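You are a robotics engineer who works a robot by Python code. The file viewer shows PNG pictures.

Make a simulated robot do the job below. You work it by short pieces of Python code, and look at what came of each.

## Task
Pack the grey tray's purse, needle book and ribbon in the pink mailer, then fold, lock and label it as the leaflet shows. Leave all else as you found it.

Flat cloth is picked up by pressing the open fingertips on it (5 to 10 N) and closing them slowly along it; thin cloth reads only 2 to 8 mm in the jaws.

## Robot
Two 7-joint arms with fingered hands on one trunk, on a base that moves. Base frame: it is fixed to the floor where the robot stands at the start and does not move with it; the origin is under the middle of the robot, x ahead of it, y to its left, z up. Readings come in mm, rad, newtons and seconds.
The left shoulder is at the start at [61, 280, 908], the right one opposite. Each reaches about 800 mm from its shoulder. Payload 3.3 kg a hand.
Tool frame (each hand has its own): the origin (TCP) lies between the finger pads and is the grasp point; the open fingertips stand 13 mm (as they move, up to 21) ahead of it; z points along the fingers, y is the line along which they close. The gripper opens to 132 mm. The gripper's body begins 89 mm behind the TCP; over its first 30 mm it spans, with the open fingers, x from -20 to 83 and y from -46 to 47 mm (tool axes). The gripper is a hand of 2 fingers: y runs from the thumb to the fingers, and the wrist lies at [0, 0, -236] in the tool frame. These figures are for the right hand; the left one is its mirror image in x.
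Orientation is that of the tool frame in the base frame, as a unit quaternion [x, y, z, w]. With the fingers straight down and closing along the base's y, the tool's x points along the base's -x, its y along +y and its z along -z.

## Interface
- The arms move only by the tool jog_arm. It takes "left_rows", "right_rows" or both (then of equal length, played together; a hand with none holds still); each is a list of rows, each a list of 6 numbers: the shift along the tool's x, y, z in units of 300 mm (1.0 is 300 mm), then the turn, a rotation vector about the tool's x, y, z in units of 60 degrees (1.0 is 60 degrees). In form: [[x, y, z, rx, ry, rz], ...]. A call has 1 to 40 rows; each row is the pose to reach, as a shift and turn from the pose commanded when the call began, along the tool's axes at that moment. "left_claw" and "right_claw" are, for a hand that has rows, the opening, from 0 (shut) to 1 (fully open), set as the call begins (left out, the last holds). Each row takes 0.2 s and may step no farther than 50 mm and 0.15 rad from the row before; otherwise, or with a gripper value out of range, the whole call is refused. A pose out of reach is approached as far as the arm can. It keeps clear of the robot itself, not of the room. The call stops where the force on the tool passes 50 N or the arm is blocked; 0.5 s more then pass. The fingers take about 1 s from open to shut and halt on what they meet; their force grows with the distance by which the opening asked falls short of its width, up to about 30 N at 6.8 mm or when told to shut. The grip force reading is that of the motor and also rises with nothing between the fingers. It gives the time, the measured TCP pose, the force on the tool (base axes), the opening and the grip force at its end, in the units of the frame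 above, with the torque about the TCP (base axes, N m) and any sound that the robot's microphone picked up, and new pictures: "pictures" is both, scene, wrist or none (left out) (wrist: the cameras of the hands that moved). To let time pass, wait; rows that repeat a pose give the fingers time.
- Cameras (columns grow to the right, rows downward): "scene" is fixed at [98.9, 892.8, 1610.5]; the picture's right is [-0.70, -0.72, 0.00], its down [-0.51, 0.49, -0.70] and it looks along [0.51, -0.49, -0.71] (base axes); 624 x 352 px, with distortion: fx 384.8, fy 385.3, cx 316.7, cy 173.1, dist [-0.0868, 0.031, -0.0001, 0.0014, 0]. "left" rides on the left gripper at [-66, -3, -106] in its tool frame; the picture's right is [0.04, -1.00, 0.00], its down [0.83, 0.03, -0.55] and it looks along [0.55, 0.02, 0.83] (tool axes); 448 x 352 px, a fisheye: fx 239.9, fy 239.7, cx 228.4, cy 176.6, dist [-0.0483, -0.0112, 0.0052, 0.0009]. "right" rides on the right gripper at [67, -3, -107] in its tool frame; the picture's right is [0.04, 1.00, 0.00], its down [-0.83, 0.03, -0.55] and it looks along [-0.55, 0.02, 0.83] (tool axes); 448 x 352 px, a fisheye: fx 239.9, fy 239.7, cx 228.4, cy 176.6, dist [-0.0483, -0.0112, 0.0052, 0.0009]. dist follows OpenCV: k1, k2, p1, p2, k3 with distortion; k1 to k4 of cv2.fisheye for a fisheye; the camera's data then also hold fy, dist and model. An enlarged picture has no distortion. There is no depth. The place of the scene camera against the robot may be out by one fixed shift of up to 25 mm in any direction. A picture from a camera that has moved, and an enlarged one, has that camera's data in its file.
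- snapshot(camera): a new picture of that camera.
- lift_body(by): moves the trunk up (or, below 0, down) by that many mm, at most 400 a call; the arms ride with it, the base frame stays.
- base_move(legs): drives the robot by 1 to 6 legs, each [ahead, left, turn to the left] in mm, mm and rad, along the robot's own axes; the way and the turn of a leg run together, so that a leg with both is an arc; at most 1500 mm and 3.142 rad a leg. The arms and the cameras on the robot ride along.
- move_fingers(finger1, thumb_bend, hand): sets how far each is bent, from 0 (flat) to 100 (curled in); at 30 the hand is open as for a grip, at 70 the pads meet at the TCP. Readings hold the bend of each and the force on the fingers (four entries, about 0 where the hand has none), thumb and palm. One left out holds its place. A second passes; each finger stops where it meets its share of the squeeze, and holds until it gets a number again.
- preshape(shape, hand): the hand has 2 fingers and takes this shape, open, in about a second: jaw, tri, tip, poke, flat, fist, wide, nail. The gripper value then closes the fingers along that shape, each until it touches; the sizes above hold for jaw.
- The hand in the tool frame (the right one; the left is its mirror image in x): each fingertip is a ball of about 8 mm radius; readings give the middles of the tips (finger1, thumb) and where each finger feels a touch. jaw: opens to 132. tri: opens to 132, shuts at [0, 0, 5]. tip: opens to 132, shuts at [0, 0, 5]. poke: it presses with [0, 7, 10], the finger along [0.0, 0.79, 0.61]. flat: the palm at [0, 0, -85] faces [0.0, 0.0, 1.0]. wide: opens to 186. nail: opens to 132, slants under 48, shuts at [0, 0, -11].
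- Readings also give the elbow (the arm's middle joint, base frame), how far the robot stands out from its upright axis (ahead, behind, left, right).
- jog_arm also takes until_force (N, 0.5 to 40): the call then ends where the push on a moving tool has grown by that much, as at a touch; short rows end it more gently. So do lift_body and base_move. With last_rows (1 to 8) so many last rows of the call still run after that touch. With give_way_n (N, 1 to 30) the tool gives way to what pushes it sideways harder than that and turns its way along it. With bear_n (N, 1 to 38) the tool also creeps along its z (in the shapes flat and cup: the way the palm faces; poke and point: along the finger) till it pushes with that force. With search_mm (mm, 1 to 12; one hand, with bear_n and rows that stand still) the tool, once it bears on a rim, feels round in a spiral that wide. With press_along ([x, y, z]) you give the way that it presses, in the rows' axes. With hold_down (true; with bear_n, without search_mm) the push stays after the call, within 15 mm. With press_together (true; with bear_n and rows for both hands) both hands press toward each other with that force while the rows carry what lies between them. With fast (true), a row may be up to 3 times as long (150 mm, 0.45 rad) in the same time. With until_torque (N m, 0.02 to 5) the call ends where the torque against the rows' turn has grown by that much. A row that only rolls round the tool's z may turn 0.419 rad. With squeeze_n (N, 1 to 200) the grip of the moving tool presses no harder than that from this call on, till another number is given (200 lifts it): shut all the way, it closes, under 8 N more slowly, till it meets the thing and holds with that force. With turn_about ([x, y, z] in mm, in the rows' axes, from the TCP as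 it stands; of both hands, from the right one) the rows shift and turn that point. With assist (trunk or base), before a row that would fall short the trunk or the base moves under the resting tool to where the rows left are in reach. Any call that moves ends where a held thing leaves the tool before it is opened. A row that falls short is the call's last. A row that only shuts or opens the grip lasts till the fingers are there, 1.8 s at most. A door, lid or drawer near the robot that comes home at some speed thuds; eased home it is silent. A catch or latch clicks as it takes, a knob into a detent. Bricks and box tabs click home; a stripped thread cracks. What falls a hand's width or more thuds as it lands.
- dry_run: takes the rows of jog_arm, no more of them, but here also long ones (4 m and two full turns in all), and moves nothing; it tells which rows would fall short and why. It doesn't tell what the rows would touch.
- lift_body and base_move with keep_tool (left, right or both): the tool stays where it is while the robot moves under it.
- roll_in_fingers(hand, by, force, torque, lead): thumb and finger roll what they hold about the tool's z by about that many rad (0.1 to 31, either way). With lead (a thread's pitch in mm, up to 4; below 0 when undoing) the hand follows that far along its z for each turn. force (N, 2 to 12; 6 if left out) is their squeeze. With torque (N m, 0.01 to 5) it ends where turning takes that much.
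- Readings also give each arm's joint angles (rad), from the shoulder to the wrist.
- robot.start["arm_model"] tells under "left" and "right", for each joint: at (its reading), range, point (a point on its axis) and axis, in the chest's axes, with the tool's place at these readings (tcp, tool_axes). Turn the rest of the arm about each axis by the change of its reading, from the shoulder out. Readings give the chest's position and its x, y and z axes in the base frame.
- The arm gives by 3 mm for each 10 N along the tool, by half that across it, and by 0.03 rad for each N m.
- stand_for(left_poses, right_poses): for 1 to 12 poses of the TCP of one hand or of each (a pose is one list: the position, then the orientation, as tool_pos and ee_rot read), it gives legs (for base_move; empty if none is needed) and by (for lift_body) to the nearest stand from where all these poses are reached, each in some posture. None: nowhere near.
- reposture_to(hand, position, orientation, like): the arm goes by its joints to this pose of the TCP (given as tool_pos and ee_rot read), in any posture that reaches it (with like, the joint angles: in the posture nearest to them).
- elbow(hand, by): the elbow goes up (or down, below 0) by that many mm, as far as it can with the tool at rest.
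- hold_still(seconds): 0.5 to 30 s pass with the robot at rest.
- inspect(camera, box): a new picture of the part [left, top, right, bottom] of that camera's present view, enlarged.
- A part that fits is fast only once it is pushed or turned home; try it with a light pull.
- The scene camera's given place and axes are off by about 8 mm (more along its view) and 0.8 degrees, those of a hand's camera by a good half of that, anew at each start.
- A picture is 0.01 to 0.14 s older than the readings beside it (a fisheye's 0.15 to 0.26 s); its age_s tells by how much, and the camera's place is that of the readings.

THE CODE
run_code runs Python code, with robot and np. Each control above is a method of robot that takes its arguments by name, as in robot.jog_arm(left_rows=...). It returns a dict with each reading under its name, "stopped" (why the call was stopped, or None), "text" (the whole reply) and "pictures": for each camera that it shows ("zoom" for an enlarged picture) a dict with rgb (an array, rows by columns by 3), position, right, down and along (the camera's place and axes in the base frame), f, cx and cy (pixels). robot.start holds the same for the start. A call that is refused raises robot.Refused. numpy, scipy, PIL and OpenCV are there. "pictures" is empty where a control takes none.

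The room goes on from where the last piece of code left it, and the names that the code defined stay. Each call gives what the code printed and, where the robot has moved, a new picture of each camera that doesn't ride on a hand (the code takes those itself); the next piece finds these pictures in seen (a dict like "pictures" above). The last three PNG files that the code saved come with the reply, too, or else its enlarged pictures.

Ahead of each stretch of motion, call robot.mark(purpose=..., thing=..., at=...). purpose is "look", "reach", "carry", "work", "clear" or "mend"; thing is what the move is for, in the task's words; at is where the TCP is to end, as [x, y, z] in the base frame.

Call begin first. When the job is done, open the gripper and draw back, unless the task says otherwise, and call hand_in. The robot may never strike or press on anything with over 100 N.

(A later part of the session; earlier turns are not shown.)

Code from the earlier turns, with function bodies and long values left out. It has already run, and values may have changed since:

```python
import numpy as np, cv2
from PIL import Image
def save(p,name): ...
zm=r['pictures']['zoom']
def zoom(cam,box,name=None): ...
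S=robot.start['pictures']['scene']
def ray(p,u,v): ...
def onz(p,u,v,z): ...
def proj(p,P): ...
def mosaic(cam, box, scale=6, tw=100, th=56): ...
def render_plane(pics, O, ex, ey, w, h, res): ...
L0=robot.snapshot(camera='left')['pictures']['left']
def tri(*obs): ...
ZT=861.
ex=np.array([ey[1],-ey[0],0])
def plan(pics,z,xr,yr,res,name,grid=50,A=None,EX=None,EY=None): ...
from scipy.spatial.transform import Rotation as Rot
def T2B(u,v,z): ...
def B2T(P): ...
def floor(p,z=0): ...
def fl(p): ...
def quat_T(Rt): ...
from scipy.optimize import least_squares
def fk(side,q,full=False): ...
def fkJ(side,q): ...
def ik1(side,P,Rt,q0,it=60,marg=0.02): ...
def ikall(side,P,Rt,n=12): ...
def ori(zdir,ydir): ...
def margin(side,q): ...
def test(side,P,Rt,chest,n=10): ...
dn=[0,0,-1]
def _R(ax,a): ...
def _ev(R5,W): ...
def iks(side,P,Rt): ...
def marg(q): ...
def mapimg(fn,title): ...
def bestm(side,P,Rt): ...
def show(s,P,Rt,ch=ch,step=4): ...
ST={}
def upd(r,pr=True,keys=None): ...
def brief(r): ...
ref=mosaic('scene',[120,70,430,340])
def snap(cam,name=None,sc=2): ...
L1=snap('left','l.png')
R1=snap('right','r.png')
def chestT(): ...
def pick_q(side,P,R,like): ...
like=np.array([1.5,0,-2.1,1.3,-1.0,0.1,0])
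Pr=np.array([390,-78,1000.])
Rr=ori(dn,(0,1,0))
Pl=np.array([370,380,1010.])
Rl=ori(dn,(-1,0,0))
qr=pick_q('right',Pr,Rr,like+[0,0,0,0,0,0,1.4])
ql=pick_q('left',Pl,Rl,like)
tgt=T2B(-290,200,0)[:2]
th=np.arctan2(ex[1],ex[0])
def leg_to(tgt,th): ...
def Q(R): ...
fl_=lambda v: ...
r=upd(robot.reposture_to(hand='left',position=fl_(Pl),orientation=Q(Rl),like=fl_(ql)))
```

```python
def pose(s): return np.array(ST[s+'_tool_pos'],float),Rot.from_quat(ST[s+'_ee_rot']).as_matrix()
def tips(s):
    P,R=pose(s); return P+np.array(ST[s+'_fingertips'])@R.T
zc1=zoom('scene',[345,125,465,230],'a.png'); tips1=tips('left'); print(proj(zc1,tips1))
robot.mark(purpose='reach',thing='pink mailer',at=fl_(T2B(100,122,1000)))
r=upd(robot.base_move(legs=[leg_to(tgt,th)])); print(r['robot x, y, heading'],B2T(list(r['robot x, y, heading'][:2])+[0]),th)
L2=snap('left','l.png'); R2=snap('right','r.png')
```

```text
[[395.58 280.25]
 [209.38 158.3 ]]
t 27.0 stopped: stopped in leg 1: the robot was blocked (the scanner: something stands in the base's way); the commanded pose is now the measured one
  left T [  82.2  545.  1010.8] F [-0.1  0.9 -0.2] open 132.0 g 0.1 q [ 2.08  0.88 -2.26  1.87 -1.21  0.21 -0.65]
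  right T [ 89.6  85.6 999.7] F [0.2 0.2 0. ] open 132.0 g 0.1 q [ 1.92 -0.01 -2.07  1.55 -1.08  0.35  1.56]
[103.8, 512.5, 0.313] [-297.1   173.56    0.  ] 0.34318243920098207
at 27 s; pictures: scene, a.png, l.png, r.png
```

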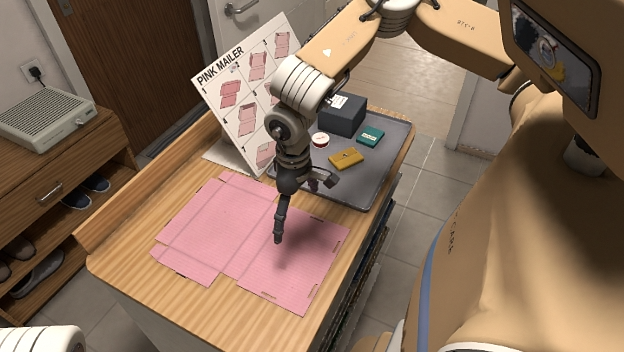

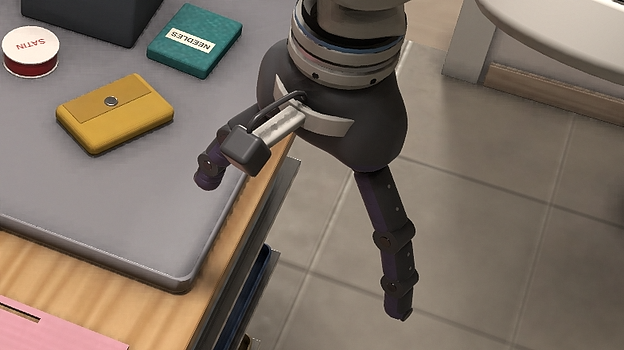

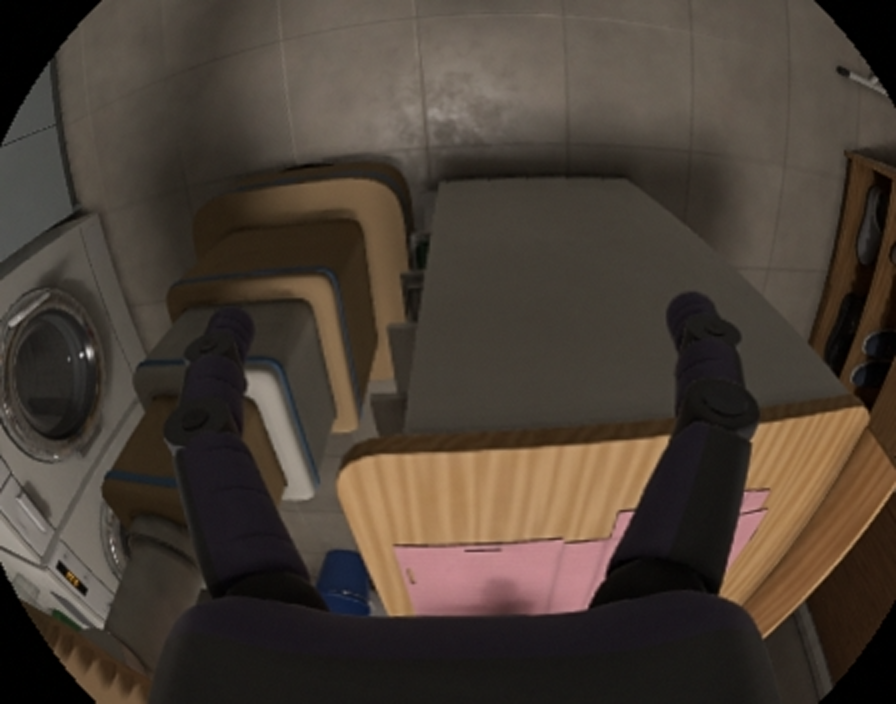

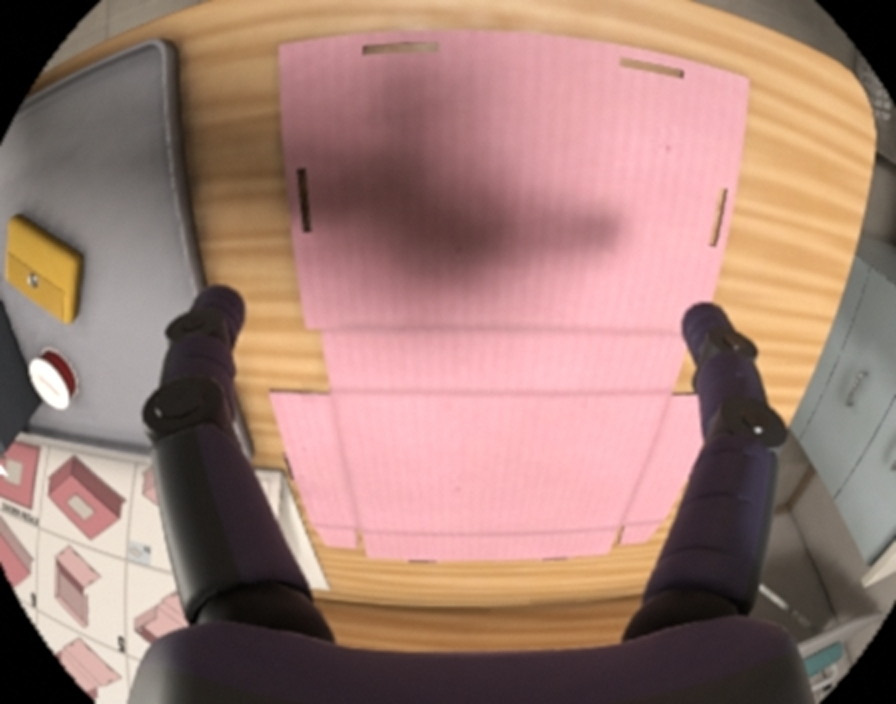

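```python
def meta(p,cam):
    p['cam']=cam
    if cam!='scene': p['tool']=pose(cam)
    return p
for p in ref+[zc1]: p['cam']='scene'
def q2R(q): return Rot.from_quat(q).as_matrix()
L0['cam']='left';L0['tool']=(np.array([382.3,418.9,987.0]),q2R([0.001,1,0.002,-0.001]))
L1['cam']='left';L1['tool']=(np.array([378.1,419.9,1372.8]),q2R([0,1,0.001,0.004]))
R1['cam']='right';R1['tool']=(np.array([250.2,49,1398.6]),q2R([-0.001,0.999,0.002,0.05]))
meta(L2,'left');meta(R2,'right')
_zoom=zoom
def zoom(cam,box,name=None): return meta(_zoom(cam,[int(b) for b in box],name),cam)
_snap=snap
def snap(cam,name=None,sc=2): return meta(_snap(cam,name,sc),cam)
def zoom_at(cam,P,w,name=None):
    p=snap(cam); u,v=proj(cal(p) if 'cal' in globals() else p,P)[0]; H_,W_=p['rgb'].shape[:2]; h=w*H_/W_
    u=np.clip(u,w/2,W_-w/2); v=np.clip(v,h/2,H_-h/2)
    return zoom(cam,[u-w/2,v-h/2,u+w/2,v+h/2],name)
tz={}
ims=[]
for s in('left','right'):
    row=[]
    for i,t in enumerate(tips(s)):
        p=zoom_at(s,t,74); tz[s,i]=(p,t); im=p['rgb'].copy(); im=(255*(im/255.)**0.6).astype('uint8'); u,v=proj(p,t)[0]
        cv2.drawMarker(im,(int(u),int(v)),(255,255,0)); row.append(im); print(s,i,u,v,p['f'],im.shape)
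    ims.append(np.hstack(row))
Image.fromarray(np.vstack(ims)).save('a.png')
tips2=tips('right'); zc2=zoom('scene',[250,170,354,260],'b.png'); print(proj(zc2,tips2),zc2['f'],zc1['f'])
```

```text
left 0 255.40470073664778 232.82651275175783 996.8 (448, 448, 3)
left 1 194.14349762629098 237.97998766798918 981.8 (448, 448, 3)
right 0 201.16268370678517 233.5830767974679 1018.8 (448, 448, 3)
right 1 257.8213585783509 235.43819399186097 977.0 (448, 448, 3)
[[227.1  234.27]
 [364.19  47.39]] 1487.7 1268.0
at 27 s; pictures: a.png, b.png
```

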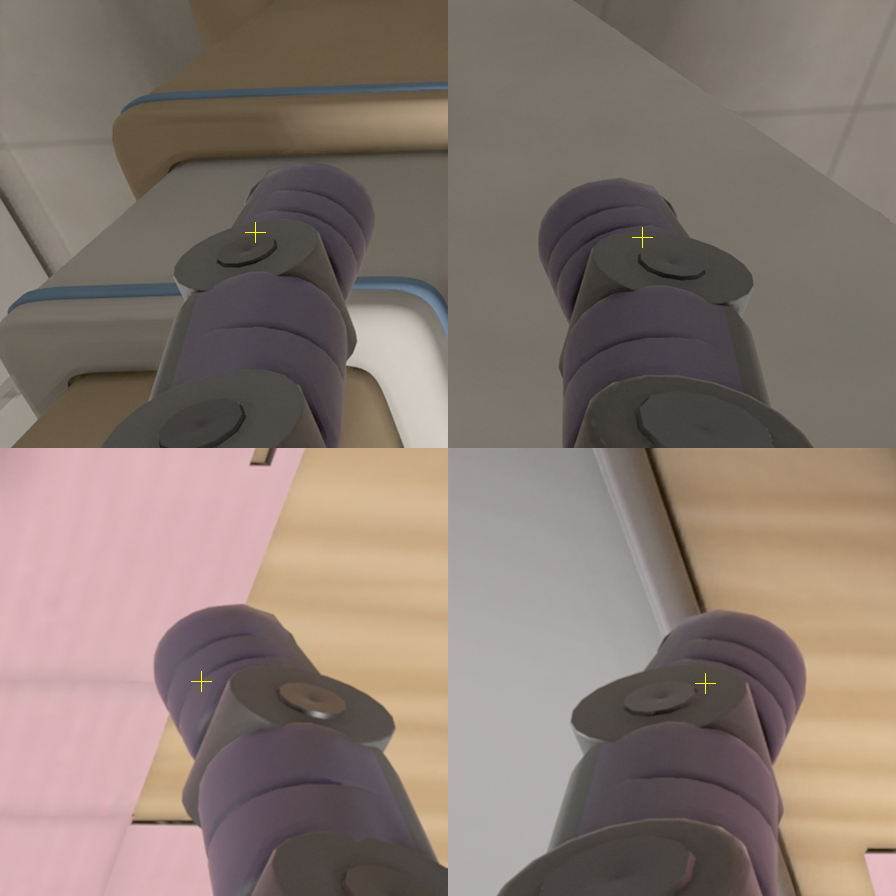

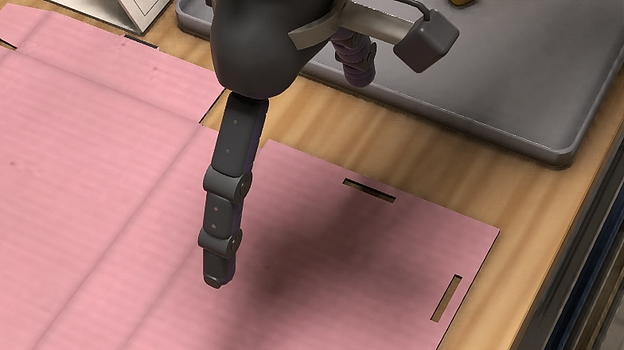

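```python
from scipy.ndimage import map_coordinates
CAL={c:np.zeros(6) for c in('scene','left','right')}   # shift and turn in the camera's own axes
def cal(p,C=None):
    C=CAL if C is None else C; c=C[p['cam']]; A=np.stack([p['right'],p['down'],p['along']],1).astype(float)
    U_,_,Vt=np.linalg.svd(A); A=U_@Vt
    A2=A@Rot.from_rotvec(c[3:]).as_matrix(); q=dict(p); q['position']=np.array(p['position'])+A@c[:3]; q['right'],q['down'],q['along']=A2.T; return q
def pinkness(p):
    if '_pk' not in p:
        im=np.asarray(p['rgb']).astype(np.float32); p['_pk']=((im[...,0]+im[...,2])/2-im[...,1]); p['_br']=im.mean(2)
    return p['_pk']
G0=dict(hb=122.5,lb=163.5,hw=114,us0=211.5,hs=158,ue=407,uear=392,s0=6.3,s1=11.2,fs0=44,fs1=80,ss0=68.5,ss1=103.5,sb0=111.3,sb1=116.2)
def blank_edges(g):
    E=[] # (p0,p1,outward normal)
    E.append(((0,-g['hb']+4),(0,g['hb']-4),(-1,0)))
    for s in(1,-1):
        E+= [((4,s*g['hb']),(g['lb']-4,s*g['hb']),(0,s)),((g['lb'],s*117),(g['lb'],s*120),(1,0)),((170,s*g['hw']),(203,s*g['hw']),(0,s)),
         ((g['us0'],s*122),(g['us0'],s*154),(-1,0)),((216,s*g['hs']),(265,s*g['hs']),(0,s)),((308,s*g['hs']),(355,s*g['hs']),(0,s)),
         ((g['ue'],s*2),(g['ue'],s*38),(1,0)),((g['ue'],s*85),(g['ue'],s*110),(1,0)),((g['uear'],s*125),(g['uear'],s*146),(1,0))]
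    return E
def blankP(x,uv):  # x=(X,Y,yaw,z)
    uv=np.atleast_2d(np.array(uv,float)); c,s=np.cos(x[2]),np.sin(x[2])
    return np.stack([x[0]+c*uv[:,0]-s*uv[:,1],x[1]+s*uv[:,0]+c*uv[:,1],np.full(len(uv),x[3])],1)
def find_edge(p,P,N,rng_mm,pc=None):
    """P,N (n,3): search along N for pink->non pink. returns pixel positions and ok"""
    pc=cal(p) if pc is None else pc; pk=pinkness(p); t=np.linspace(-rng_mm,rng_mm,81)
    X=P[:,None]+t[None,:,None]*N[:,None]; uv=proj(pc,X.reshape(-1,3)).reshape(len(P),len(t),2)
    H_,W_=pk.shape; ins=np.all((uv[...,0]>1)&(uv[...,0]<W_-2)&(uv[...,1]>1)&(uv[...,1]<H_-2),1)&((P-pc['position'])@pc['along']>10)
    v=map_coordinates(pk,[uv[...,1],uv[...,0]],order=1,mode='nearest'); br=map_coordinates(p['_br'],[uv[...,1],uv[...,0]],order=1,mode='nearest')
    out=np.zeros((len(P),2)); ok=np.zeros(len(P),bool)
    for i in np.where(ins)[0]:
        a=np.median(v[i,:10]); b=np.median(v[i,-10:])
        if a<18 or b>a*0.4 or np.median(br[i,:10])<95 or np.median(br[i,-10:])<95: continue
        h=(a+max(b,0))/2; k=np.argmax(v[i]<h)
        if k<3 or np.mean(v[i,k:]<h)<0.9: continue
        f=(v[i,k-1]-h)/(v[i,k-1]-v[i,k]); out[i]=uv[i,k-1]+f*(uv[i,k]-uv[i,k-1]); ok[i]=True
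    return out,ok
def sample(E,step=8):
    I=[];Tt=[]
    for i,(a,b,n) in enumerate(E):
        m=max(2,int(np.linalg.norm(np.subtract(a,b))/step))
        for t in np.linspace(0,1,m): I.append(i);Tt.append(t)
    return np.array(I),np.array(Tt)
def epts(E,I,Tt):
    A=np.array([e[0] for e in E],float)[I];B=np.array([e[1] for e in E],float)[I];N=np.array([e[2] for e in E],float)[I]
    return A+(B-A)*Tt[:,None],N
def normxy(p,uv):
    uv=np.atleast_2d(np.array(uv,float))
    if p.get('dist') is not None and np.any(np.array(p['dist'])!=0):
        K=np.array([[p['f'],0,p['cx']],[0,p.get('fy',p['f']),p['cy']],[0,0,1.]])
        xy=(cv2.fisheye.undistortPoints if 'fish' in p['model'] else cv2.undistortPoints)(uv.reshape(-1,1,2),K,np.array(p['dist'],float)).reshape(-1,2)
    else: xy=(uv-[p['cx'],p['cy']])/p['f']
    return np.c_[xy,np.ones(len(xy))]
def rays(pc,xy):
    d=xy@np.stack([pc['right'],pc['down'],pc['along']]); return d/np.linalg.norm(d,axis=1,keepdims=True)
def hits(pc,xy,z):
    d=rays(pc,xy); o=pc['position']; return o+d*((z-o[2])/d[:,2])[:,None]
# coarse: hand-picked points
pts=[(zm,(524,143),(0,-122.5)),(zm,(426,327),(0,122.5)),(zm,(288,258),(163.5,122.5)),(zm,(400,95),(163.5,-122.5))]
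zm['cam']='scene'
h2=lambda u,v:(u/2-.25,v/2-.25)
pts+=[(L0,h2(389,96),(0,-122.5)),(L0,h2(86,286),(0,122.5)),(L1,h2(431,82),(0,-122.5)),(L1,h2(270,157),(0,122.5)),(R1,h2(814,224),(0,122.5)),(R1,h2(709,241),(0,-122.5)),
 (R2,h2(279,45),(0,-122.5)),(R2,h2(749,80),(0,122.5)),(R2,h2(306,329),(163.5,-122.5)),(R2,h2(271,392),(211.5,-158)),(R2,h2(367,558),(407,-114)),(R2,h2(611,553),(407,114)),
 (L2,h2(395,546),(0,122.5)),(L2,h2(563,539),(163.5,122.5)),(L2,h2(617,512),(211.5,158))]
known=[(tz['left',0][0],(308,228),tz['left',0][1],.4),(tz['left',1][0],(158,242),tz['left',1][1],.4),(tz['right',0][0],(224,219),tz['right',0][1],.4),(tz['right',1][0],(286,226),tz['right',1][1],.4),
 (zc2,(216,272),tips2[0],1.2),(zc2,(361,73),tips2[1],1.2),(zc1,(398,308),tips1[0],1.2),(zc1,(208,178),tips1[1],1.2)]
def unpack(x): return {c:x[6*i:6*i+6] for i,c in enumerate(('scene','left','right'))}
def prior(C): return np.r_[C['scene'][:3]/15,C['scene'][3:]/.012,C['left'][:3]/[4,4,6],C['left'][3:]/.008,C['right'][:3]/[4,4,6],C['right'][3:]/.008]
def kres(C):
    r=[]
    for p,uv,P,sg in known:
        pc=cal(p,C); r+=list(np.cross(P-pc['position'],rays(pc,normxy(p,uv))[0])/sg)
    return r
def f0(x):
    C=unpack(x); r=list(prior(C))+kres(C)
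    for p,uv,b in pts:
        pc=cal(p,C); P=blankP(x[18:22],np.array(b)*x[22])[0]; D=np.linalg.norm(P-pc['position']); r+=list(np.cross(P-pc['position'],rays(pc,normxy(p,uv))[0])/(D*0.003))
    return np.array(r)
c0=T2B(0,122.5,0)
sol=least_squares(f0,np.r_[np.zeros(18),c0[:2],th,ZT,1],x_scale='jac'); np.set_printoptions(precision=3)
print(sol.cost,unpack(sol.x),sol.x[18:]); CAL=unpack(sol.x); BX=sol.x[18:22].copy(); bs=sol.x[22]
print(np.array(kres(CAL)).reshape(-1,3))
```

```text
17.984227824557394 {'scene': array([  5.332, -21.594,  15.567,  -0.009,  -0.003,   0.002]), 'left': array([ -1.406,  -1.003, -11.266,  -0.013,   0.001,  -0.004]), 'right': array([-3.268,  1.43 , -0.39 , -0.001, -0.001,  0.006])} [404.557 559.553   0.34  882.607   0.964]
[[-0.224  0.252 -0.101]
 [-0.068 -0.4    0.103]
 [-0.241 -0.23  -0.268]
 [ 0.283  0.537 -0.011]
 [ 1.339  0.346  0.644]
 [-0.707  0.31  -0.654]
 [ 0.608  0.304 -0.064]
 [-0.439 -0.658  0.293]]
at 27 s; pictures: none, as the robot has not moved
```

```python
def tiles(cam,box,w=112):
    h=int(w*352/448); out=[]
    for y in np.arange(box[1],box[3],h*0.9):
        for x in np.arange(box[0],box[2],w*0.9):
            xx=min(x,448-w);yy=min(y,352-h); out.append(zoom(cam,[xx,yy,xx+w,yy+h]))
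    return out
R2t=tiles('right',[120,0,400,290]); L2t=tiles('left',[180,235,400,300])
keys=['hb','lb','hw','us0','hs','ue','uear']
G={k:v*bs for k,v in G0.items()}
def edges_s(g):
    return blank_edges(g)
E=blank_edges(G0); I,Tt=sample(E,6)
def blank_edges(g):
    E=[((0,-114),(0,114),(-1,0))]
    for s in(1,-1):
        E+= [((4,s*g['hb']),(153,s*g['hb']),(0,s)),((g['lb'],s*113),(g['lb'],s*115.5),(1,0)),((165,s*g['hw']),(196,s*g['hw']),(0,s)),
         ((g['us0'],s*118),(g['us0'],s*148),(-1,0)),((209,s*g['hs']),(256,s*g['hs']),(0,s)),((298,s*g['hs']),(342,s*g['hs']),(0,s)),
         ((g['ue'],s*2),(g['ue'],s*36),(1,0)),((g['ue'],s*82),(g['ue'],s*105),(1,0)),((g['uear'],s*121),(g['uear'],s*140),(1,0))]
    return E
allp=[(p,.25) for p in ref]+[(p,.25) for p in R2t+L2t]+[(L0,.6),(L1,1.2),(R1,1.5)]
x=np.r_[np.concatenate([CAL[c] for c in('scene','left','right')]),BX,[G[k] for k in keys]]
for rg_ in (6,3,3):
    uv,N=epts(blank_edges(G),I,Tt); P=blankP(BX,uv); N3=blankP(np.r_[0,0,BX[2],0],N)
    obs=[]
    for p,sg in allp:
        px,ok=find_edge(p,P,N3,rg_*(1 if sg<1 else 2))
        if ok.sum()>1: obs.append((p,normxy(p,px[ok]),ok,sg))
    def f1(x,parts=False):
        C=unpack(x); g=dict(zip(keys,x[22:])); uv,N=epts(blank_edges(g),I,Tt); P=blankP(x[18:22],uv); N3=blankP(np.r_[0,0,x[20],0],N)
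        rr=[((hits(cal(p,C),xy,x[21])-P[ok])*N3[ok]).sum(1)/sg/3 for p,xy,ok,sg in obs]
        if parts: return rr
        return np.concatenate([prior(C),kres(C)]+rr)
    sol=least_squares(f1,x,x_scale='jac',loss='soft_l1'); x=sol.x; CAL=unpack(x); BX=x[18:22].copy(); G.update(dict(zip(keys,x[22:])))
print(sol.cost,CAL,BX,G,sep='\n'); print('sd',np.sqrt(np.diag(np.linalg.inv(sol.jac.T@sol.jac)))[18:23])
print([(o[0]['cam'][0],len(r),round(float(r.mean()*o[3]*3),2),round(float(r.std()*o[3]*3),2)) for o,r in zip(obs,f1(x,True))]); print(np.array(kres(CAL)).reshape(-1,3))
```

```text
21.769520321839458
{'scene': array([  7.92 , -20.363,  11.254,  -0.008,  -0.007,   0.004]), 'left': array([ -1.428,  -0.242, -10.604,  -0.008,   0.003,  -0.005]), 'right': array([-3.156,  1.23 , -0.662, -0.004, -0.001,  0.004])}
[404.227 559.238   0.341 881.614]
{'hb': np.float64(119.27599848703557), 'lb': np.float64(160.35703534058374), 'hw': np.float64(110.27584948561787), 'us0': np.float64(207.5327791092005), 'hs': np.float64(153.55073404648473), 'ue': np.float64(398.91899001445177), 'uear': np.float64(384.2672690041414), 's0': np.float64(6.073299551815919), 's1': np.float64(10.796976981006077), 'fs0': np.float64(42.416695282523875), 'fs1': np.float64(77.12126415004342), 'ss0': np.float64(66.03508242847468), 'ss1': np.float64(99.77563549411867), 'sb0': np.float64(107.2949587487479), 'sb1': np.float64(112.01863617793806)}
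sd [0.268 0.295 0.001 0.476 0.195]
[('s', 17, -0.04, 0.06), ('s', 38, -0.03, 0.14), ('s', 15, 0.12, 0.04), ('s', 14, -0.03, 0.07), ('s', 36, -0.05, 0.06), ('s', 20, -0.09, 0.06), ('s', 39, 0.0, 0.09), ('s', 26, 0.02, 0.05), ('s', 16, -0.01, 0.05), ('s', 13, 0.06, 0.09), ('r', 15, -0.09, 0.03), ('r', 20, -0.09, 0.03), ('r', 23, 0.01, 0.12), ('r', 9, -0.03, 0.07), ('r', 41, 0.02, 0.1), ('r', 28, 0.01, 0.14), ('r', 20, 0.12, 0.11), ('r', 16, -0.15, 0.21), ('r', 26, 0.19, 0.2), ('r', 13, -0.04, 0.09), ('l', 28, 0.01, 0.09), ('l', 22, 0.25, 0.21), ('l', 22, -0.13, 0.29), ('l', 70, -0.06, 0.15), ('l', 100, -0.38, 0.53), ('r', 111, 0.26, 0.73)]
[[-0.12  -0.787  0.653]
 [-0.117 -0.229 -0.002]
 [ 0.005 -0.118 -0.097]
 [ 0.08  -0.276  0.167]
 [ 2.323  0.497  1.17 ]
 [-0.164  0.225 -0.247]
 [ 1.125  1.005 -0.467]
 [-0.086 -0.451  0.316]]
at 27 s; pictures: 121_zoom.png, 122_zoom.png, 123_zoom.png
```

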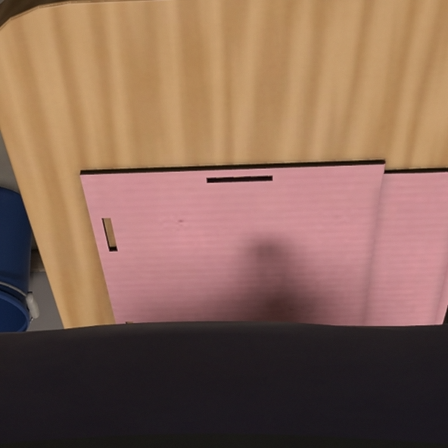

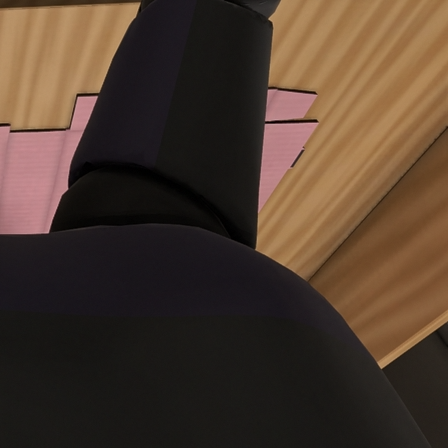

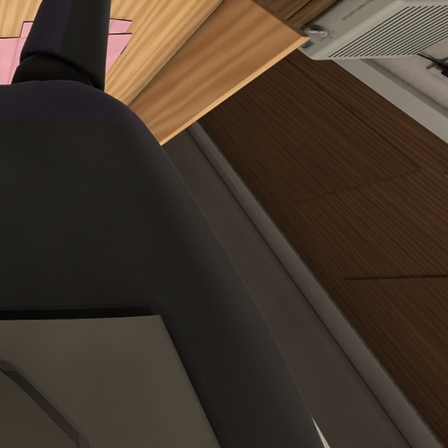

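```python
np.set_printoptions(precision=2)
th=BX[2]; ex=np.array([np.cos(th),np.sin(th),0]); ey=np.array([-np.sin(th),np.cos(th),0])
a_=blankP(BX,(0,-G['hb']))[0]; ZB=BX[3]; ZT=ZB-2.5
cref=[cal(p) for p in ref]
plan(cref,ZT,(-80,560),(-520,400),1.6,'plan.png',grid=50)
plan(cref,ZB,(-10,420),(-50,290),3.4,'plan2.png',grid=20)
plan(cref,ZT+17,(-40,320),(-500,-120),3,'c.png',grid=20);
print(B2T(list(ST['robot x, y, heading'][:2])+[0]),B2T(ST['right_tool_pos']),B2T(ST['left_tool_pos']),B2T(cal(ref[0])['position']))
```

```text
[-298.76  175.69    0.  ] [ 88.09  88.62 999.7 ] [  79.71  547.96 1010.8 ] [-173.35  512.17 1616.87]
at 27 s; pictures: plan.png, plan2.png, c.png
```

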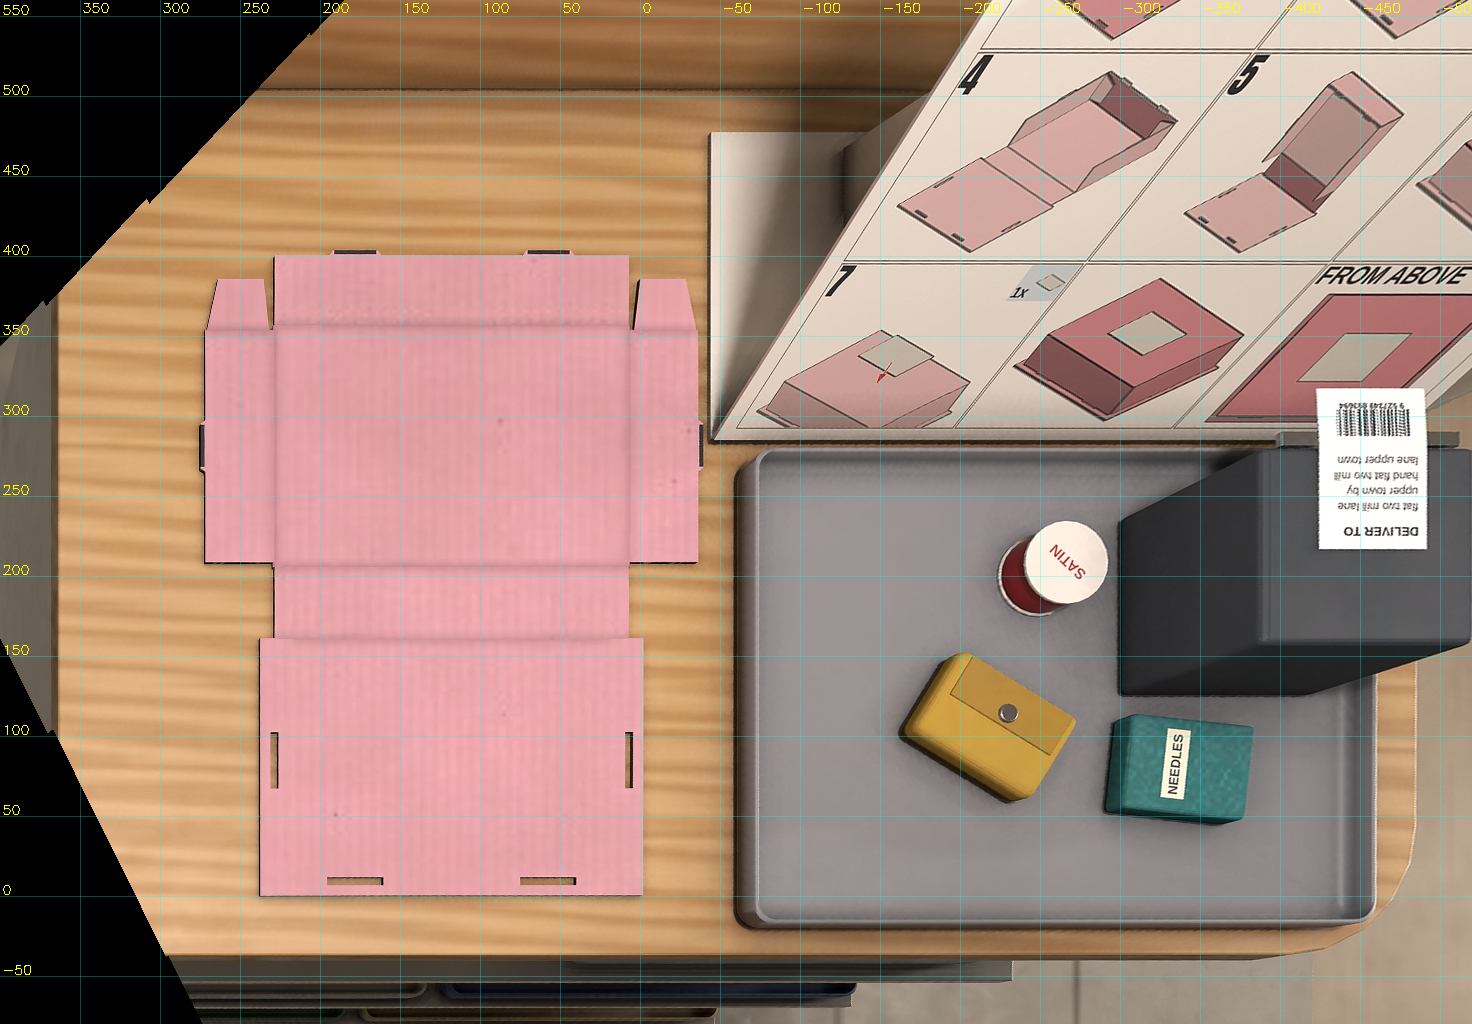

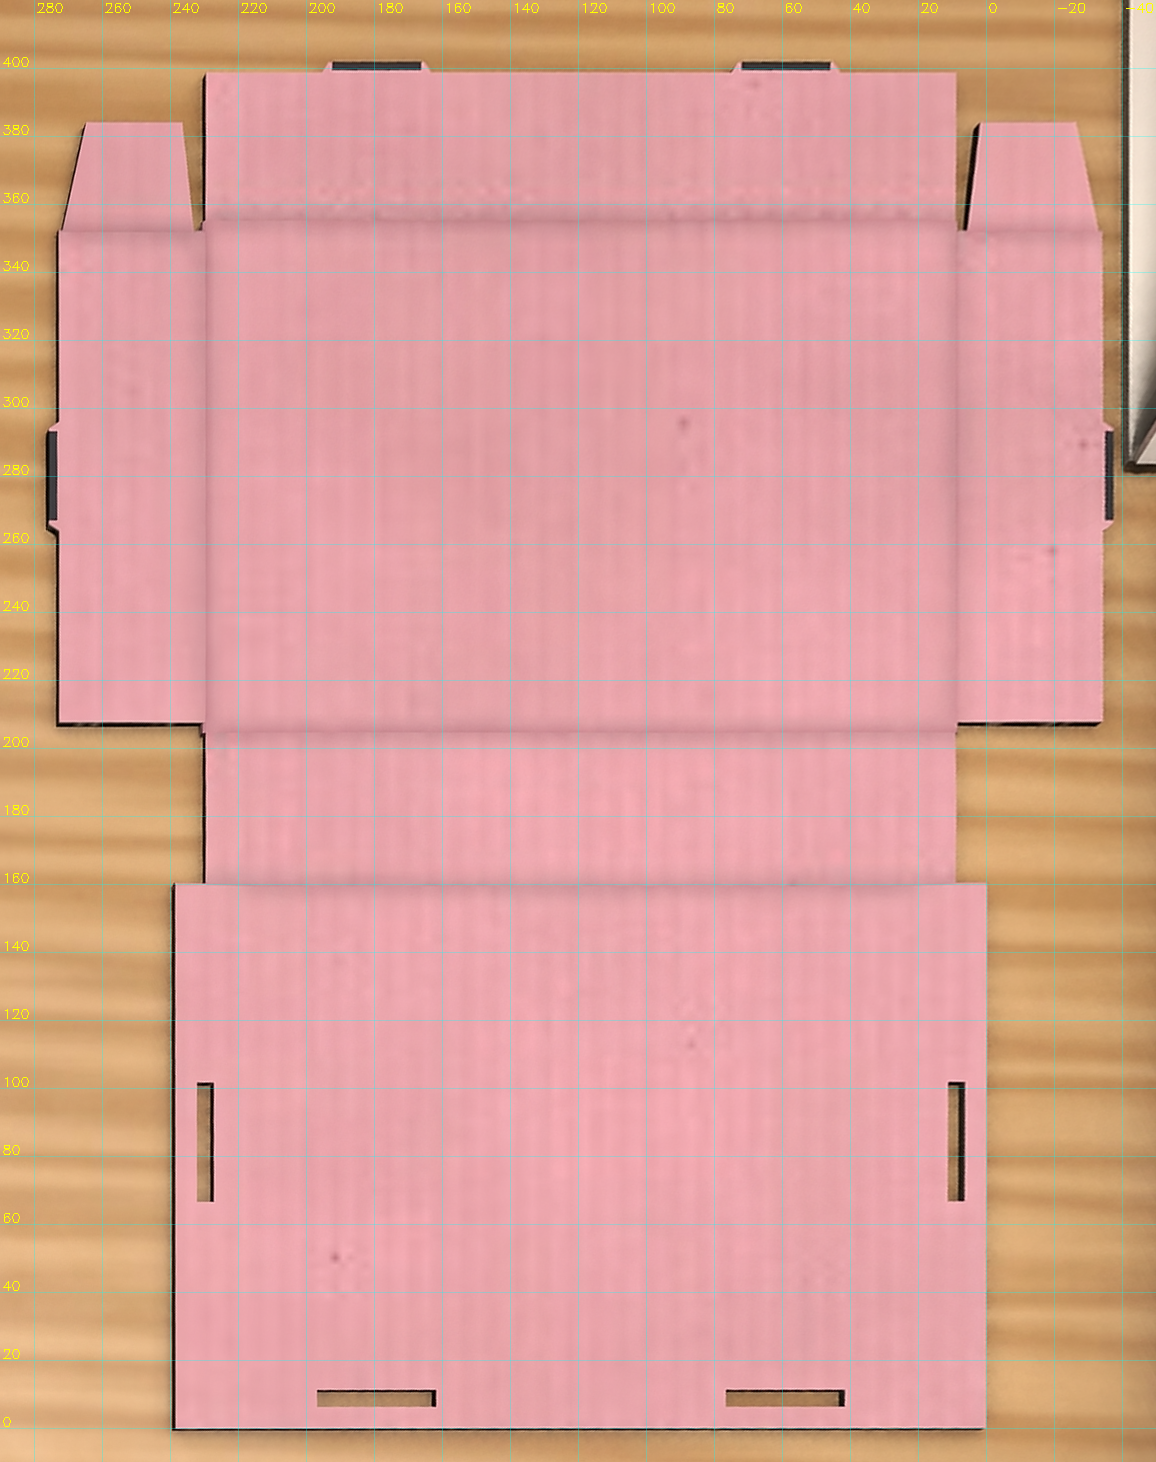

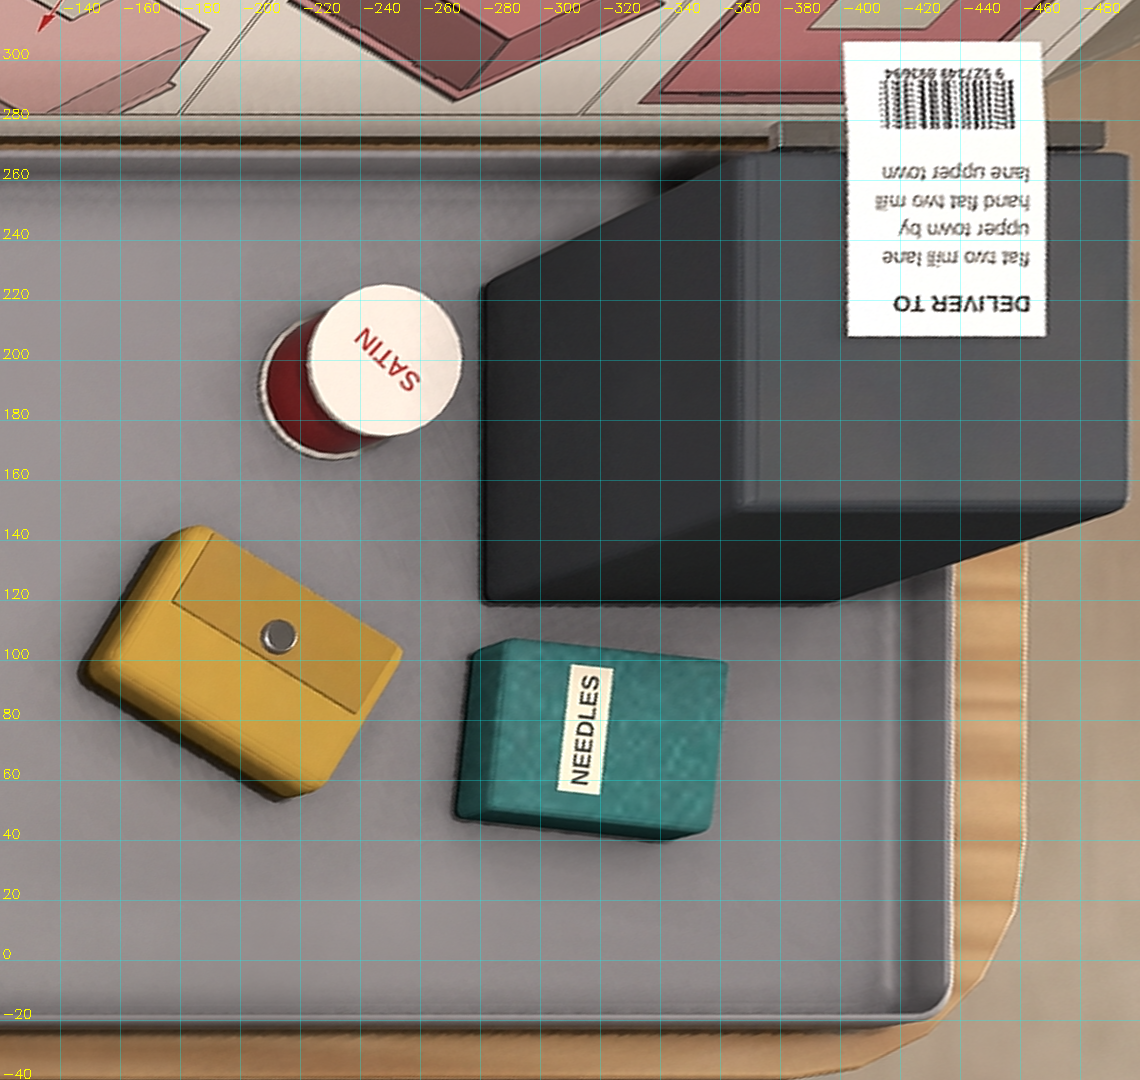

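```python
from scipy.spatial.transform import Slerp
RT=np.stack([ex,ey,[0,0,1]],1)
def TP(p,z=dn,y=(-1,0,0)): return (T2B(*p),RT@ori(z,y))
def rows_of(cur,poses):
    P0,R0=cur; return [fl_(np.r_[R0.T@(P-P0)/300,Rot.from_matrix(R0.T@R).as_rotvec()/np.radians(60)]) for P,R in poses]
def dense(wps,rnd=0):
    Ps=[];Rs=[]
    for (A,Ra),(B,Rb) in zip(wps[:-1],wps[1:]):
        ang=Rot.from_matrix(Ra.T@Rb).magnitude(); n=max(1,int(max(np.linalg.norm(B-A),ang*250)/1.0))
        t=np.arange(n)/n; Ps+=list(A+(B-A)*t[:,None]); Rs+=list(Slerp([0,1],Rot.from_matrix([Ra,Rb]))(t).as_quat())
    Ps.append(wps[-1][0]); Rs.append(Rot.from_matrix(wps[-1][1]).as_quat()); Ps=np.array(Ps);Rs=np.array(Rs)
    for i in range(1,len(Rs)):
        if Rs[i]@Rs[i-1]<0: Rs[i]*=-1
    if rnd:
        k=min(int(rnd),len(Ps)-1)
        def sm(X):
            Xp=np.vstack([2*X[0]-X[k:0:-1],X,2*X[-1]-X[-2:-k-2:-1]]); w=np.hanning(2*k+3)[1:-1]; w/=w.sum()
            return np.stack([np.convolve(Xp[:,j],w,'valid') for j in range(X.shape[1])],1)
        Ps=sm(Ps);Rs=sm(Rs)
    return Ps,Rs
def path(wps,step=30,rnd=0,n=None,ease=True):
    Ps,Rs=dense(wps,rnd); Ln=len(Ps)-1
    if n is None: n=int(np.ceil(Ln/step))+(2 if ease and Ln>step/2 else 0)
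    w=np.ones(n)
    if ease and n>=4: w[0]=w[-1]=.35; w[1]=w[-2]=.75
    s=np.cumsum(w)/w.sum()*Ln; out=[]
    for t in s:
        i=min(int(t),Ln-1); f=t-i; out.append((Ps[i]*(1-f)+Ps[i+1]*f,Rot.from_quat(Rs[i]*(1-f)+Rs[i+1]*f).as_matrix()))
    return out
def mkrows(step=30,rnd=0,ease=True,n=None,**hands):
    ps={s:path([pose(s)]+w,step,rnd,n,ease) for s,w in hands.items()}
    N=max(len(v) for v in ps.values())
    return {s+'_rows':rows_of(pose(s),path([pose(s)]+w,step,rnd,N,ease)) for s,w in hands.items()}
def go(step=30,rnd=0,ease=True,n=None,kw={},dry=False,pr=True,**hands):
    rows=mkrows(step,rnd,ease,n,**hands)
    d=robot.dry_run(**rows)
    if dry or 'would fall short' in d['text']:
        print('DRY:',d['text']); return None
    r=upd(robot.jog_arm(**rows,**kw),pr); extra(r); return r
def extra(r):
    known_=set(robot.start.keys())
    for ln in r['text'].split('\n'):
        if ln.split(':')[0] not in known_: print('  >>',ln)
def mark(purpose,thing,p): robot.mark(purpose=purpose,thing=thing,at=fl_(p[0] if isinstance(p,tuple) else p))
hb=G['hb']
w=[TP((95,hb,ZB+13),dn,(0,1,0))]+[TP((95-14.5*t,hb+(124-hb)*t,ZB+13),dn,(-np.sin(t*np.pi/2),np.cos(t*np.pi/2),0)) for t in(.33,.66,1)]
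go(right=w,dry=True)
```

```text
DRY: every row is in reach
right fingertips at the last pose, as now bent (base frame): [[409.0, 567.0, 890.0], [549.0, 616.0, 890.0]]
at 27 s; pictures: scene
```

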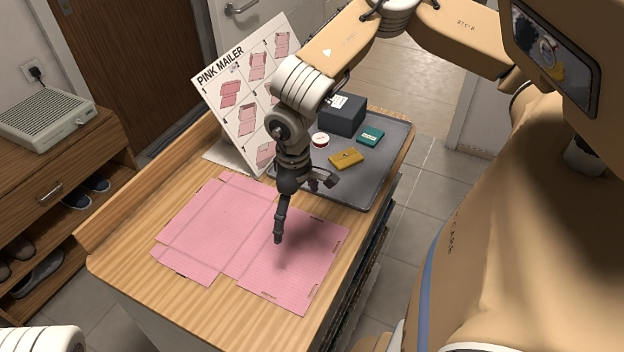

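```python
mark('reach','pink mailer',T2B(95,hb,ZB-5))
r=upd(robot.preshape(shape='wide',hand='right')); print(r['right_fingertips'],r['right_bend'])
tz_=np.array(r['right_fingertips'])[:,2].mean()+8
go(right=[TP((95,hb,ZB+tz_+10),dn,(0,1,0))])
print(tz_,[B2T(t) for t in tips('right')])
r=go(right=[TP((95,hb,ZB+tz_-8),dn,(0,1,0))],step=3,ease=False,kw=dict(until_force=3))
print([B2T(t) for t in tips('right')],r['right_finger forces'],r['right_fingertips'],r['right_torque'])
R3=snap('right','r.png')
```

```text
t 27.9 stopped: None
  left T [  79.7  548.1 1010.7] F [-0.3 -0.2 -0.8] open 132.0 g 0.1 q [ 2.08  0.88 -2.26  1.87 -1.21  0.21 -0.65]
  right T [ 88.1  88.6 999.8] F [ 0.   0.1 -0.4] open 186.0 g 0.0 q [ 1.92 -0.01 -2.07  1.55 -1.08  0.35  1.56]
[[0.7, 101.5, -11.7], [-0.2, -100.8, -15.3]] [2.0, 0.0]
t 29.4 stopped: None
  left T [  79.6  548.  1010.8] F [-0.6 -0.8  0.6] open 132.0 g 0.0 q [ 2.08  0.88 -2.26  1.87 -1.21  0.21 -0.65]
  right T [ 94.5 118.9 887.9] F [-0.5  0.  -0.1] open 186.0 g 0.0 q [ 1.63 -0.18 -2.2   1.24 -0.97  0.24  1.46]
  >> right joints allow a turn about the tool's z of: [1.92, -1.571]
  >> stops so far: 1
-5.5 [array([ 94.16, 220.42, 899.64]), array([ 94.38,  18.12, 903.17])]
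t 31.0 stopped: stopped in row 6 (right hand): the force on the tool changed by as much as was asked; the commanded pose now lies on the row's line, as far along as the tool got
  left T [  79.7  548.3 1010.5] F [0.7 0.  0.6] open 132.0 g 0.1 q [ 2.08  0.88 -2.26  1.87 -1.2   0.21 -0.65]
  right T [ 96.4 119.1 876.6] F [0.2 0.9 2.1] open 185.5 g 0.0 q [ 1.55 -0.17 -2.13  1.17 -1.03  0.18  1.36]
  >> right_touch: [[-0.4, 102.0, -6.0], -]
  >> right joints allow a turn about the tool's z of: [1.92, -1.745]
  >> stops so far: 1
  >> stopped in row 6 (right hand): the force on the tool changed by as much as was asked; the commanded pose now lies on the row's line, as far along as the tool got
[array([ 95.17, 220.55, 888.7 ]), array([ 97.04,  18.25, 891.5 ])] [1.8, 0.0, 0.0, 0.1, 0.1, 0.0] [[0.7, 101.5, -11.7], [-0.2, -100.8, -15.3]] [0.13, 0.04, -0.03]
at 31 s; pictures: scene, r.png
```

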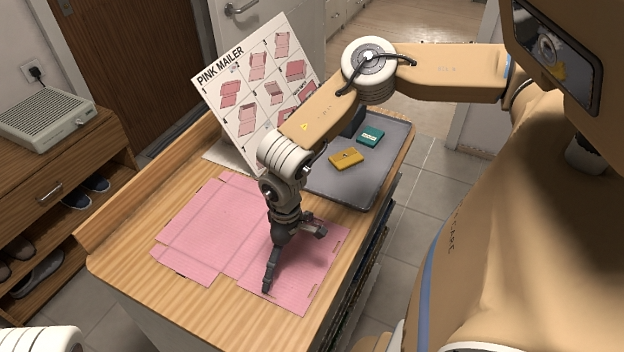

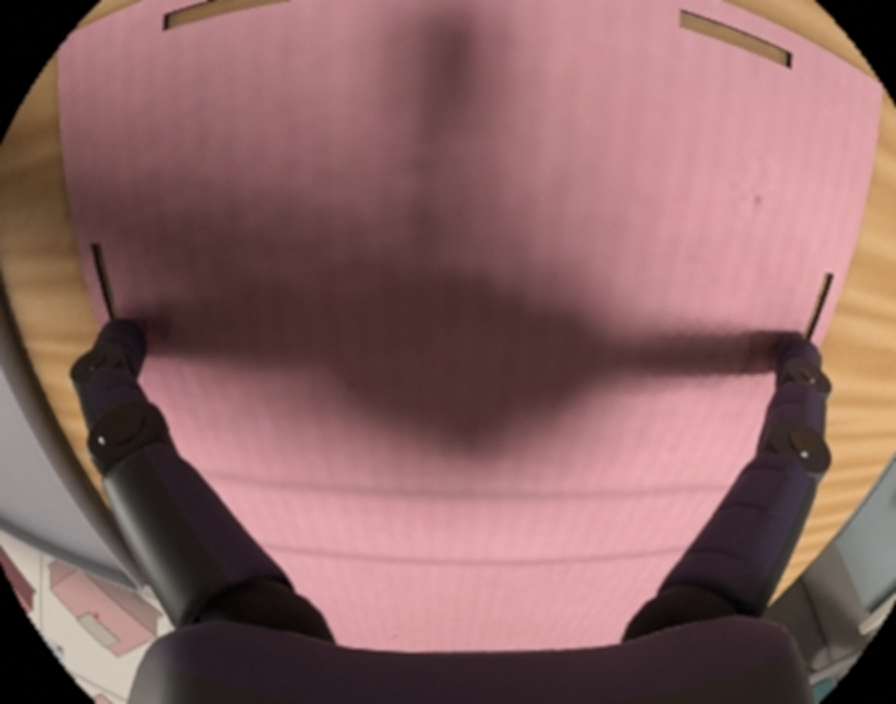

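```python
def Rz(a): return Rot.from_euler('z',a).as_matrix()
Rl0=RT@ori(dn,(0,1,0))@Rot.from_euler('x',-0.018).as_matrix()
z0=ST['right_tool_pos'][2]-1.5
def turnpose(t): return (T2B(96.4-14.5*t,119.1+5*t,z0),Rz(t*np.pi/2)@Rl0)
mark('work','pink mailer',turnpose(1))
ps=[turnpose(t) for t in (0,0,0,0.02,0.06,0.12,0.18,0.24,0.29,0.32)]
r=upd(robot.jog_arm(right_rows=rows_of(pose('right'),ps),bear_n=8)); extra(r); print(r['right_finger forces'],r['right_torque'])
R4=snap('right','r.png')
```

```text
t 33.5 stopped: None
  left T [  79.7  548.2 1010.7] F [-0.7  0.8  0.2] open 132.0 g 0.1 q [ 2.07  0.88 -2.26  1.87 -1.2   0.21 -0.65]
  right T [ 91.2 119.8 875.2] F [0.7 0.5 8. ] open 185.9 g 0.1 q [ 1.59 -0.19 -2.22  1.21 -0.94  0.23  0.95]
  >> right_touch: [[0.2, 102.4, -7.1], [-0.2, -103.7, -8.6]]
  >> right joints allow a turn about the tool's z of: [2.443, -4.189]
  >> stops so far: 1
[3.5, 0.1, 0.0, 0.0, 4.2, 0.0] [0.0, -0.02, -0.38]
at 34 s; pictures: scene, r.png
```

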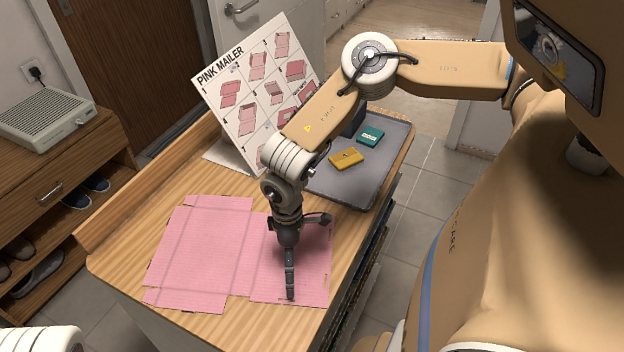

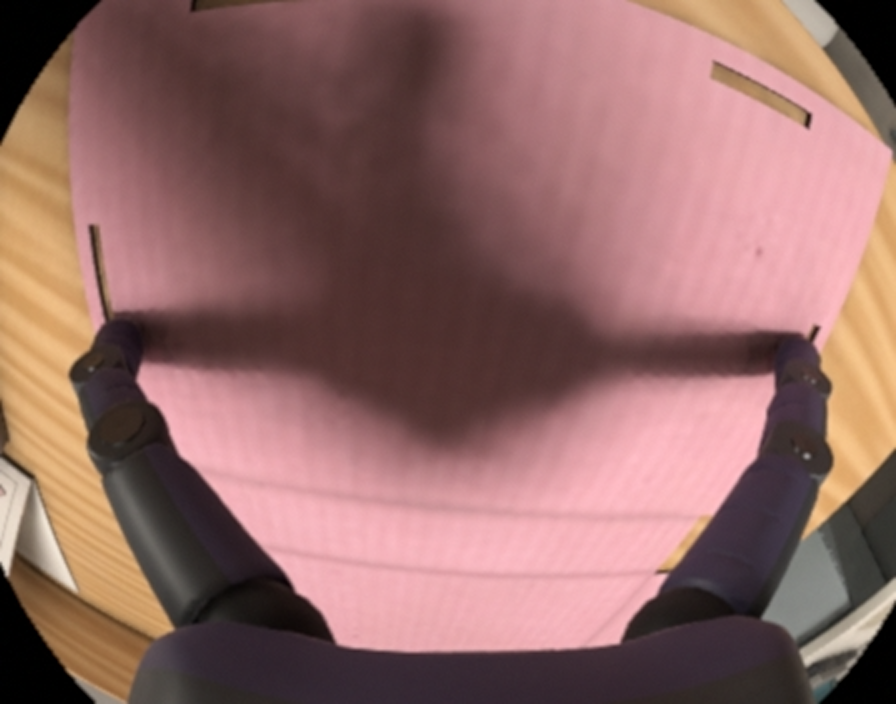

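```python
def fit_blank(pics,x0,E=None,rngs=(12,6,3,2),freez=False):
    E=blank_edges(G) if E is None else E; I,Tt=sample(E,5); uv,N=epts(E,I,Tt); x=np.array(x0,float); pcs=[cal(p) for p in pics]
    for rg_ in rngs:
        P=blankP(x,uv); N3=blankP(np.r_[0,0,x[2],0],N); obs=[]
        for p,pc in zip(pics,pcs):
            px,ok=find_edge(p,P,N3,rg_,pc)
            if ok.sum()>1: obs.append((pc,normxy(p,px[ok]),ok))
        def f(y):
            xx=np.r_[y[:3],y[3] if freez else x[3]]; P=blankP(xx,uv); N3=blankP(np.r_[0,0,xx[2],0],N)
            return np.concatenate([((hits(pc,xy,xx[3])-P[ok])*N3[ok]).sum(1) for pc,xy,ok in obs])
        s=least_squares(f,x if freez else x[:3],loss='soft_l1',f_scale=.5,x_scale='jac'); x[:len(s.x)]=s.x
    print('fit n',len(s.fun),'rms',round(float(np.std(s.fun)),2),'T',B2T([x[0],x[1],x[3]]),'yaw',round(float(np.degrees(x[2]-th)),2))
    return x
def smos(box):
    ps=mosaic('scene',box,tw=130,th=73); return ps
sp=smos([135,185,350,325])
c=T2B(91,120,0); yw=th+np.radians(23)
BX=fit_blank(sp,[c[0]-95*np.cos(yw),c[1]-95*np.sin(yw),yw,ZB])
def inblank(P): 
    d=np.array(P)[:2]-BX[:2]; c,s=np.cos(BX[2]),np.sin(BX[2]); return np.array([c*d[0]+s*d[1],-s*d[0]+c*d[1],P[2]-BX[3]])
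print(inblank(ST['right_tool_pos']),[inblank(t) for t in tips('right')])
```

```text
fit n 273 rms 0.11 T [  7.38  88.54 881.61] yaw 20.93
[89.44 -0.76 -6.41] [array([ 76.37, 100.17,   7.4 ]), array([ 101.82, -103.17,    8.76])]
at 34 s; pictures: 139_zoom.png, 140_zoom.png, 141_zoom.png
```

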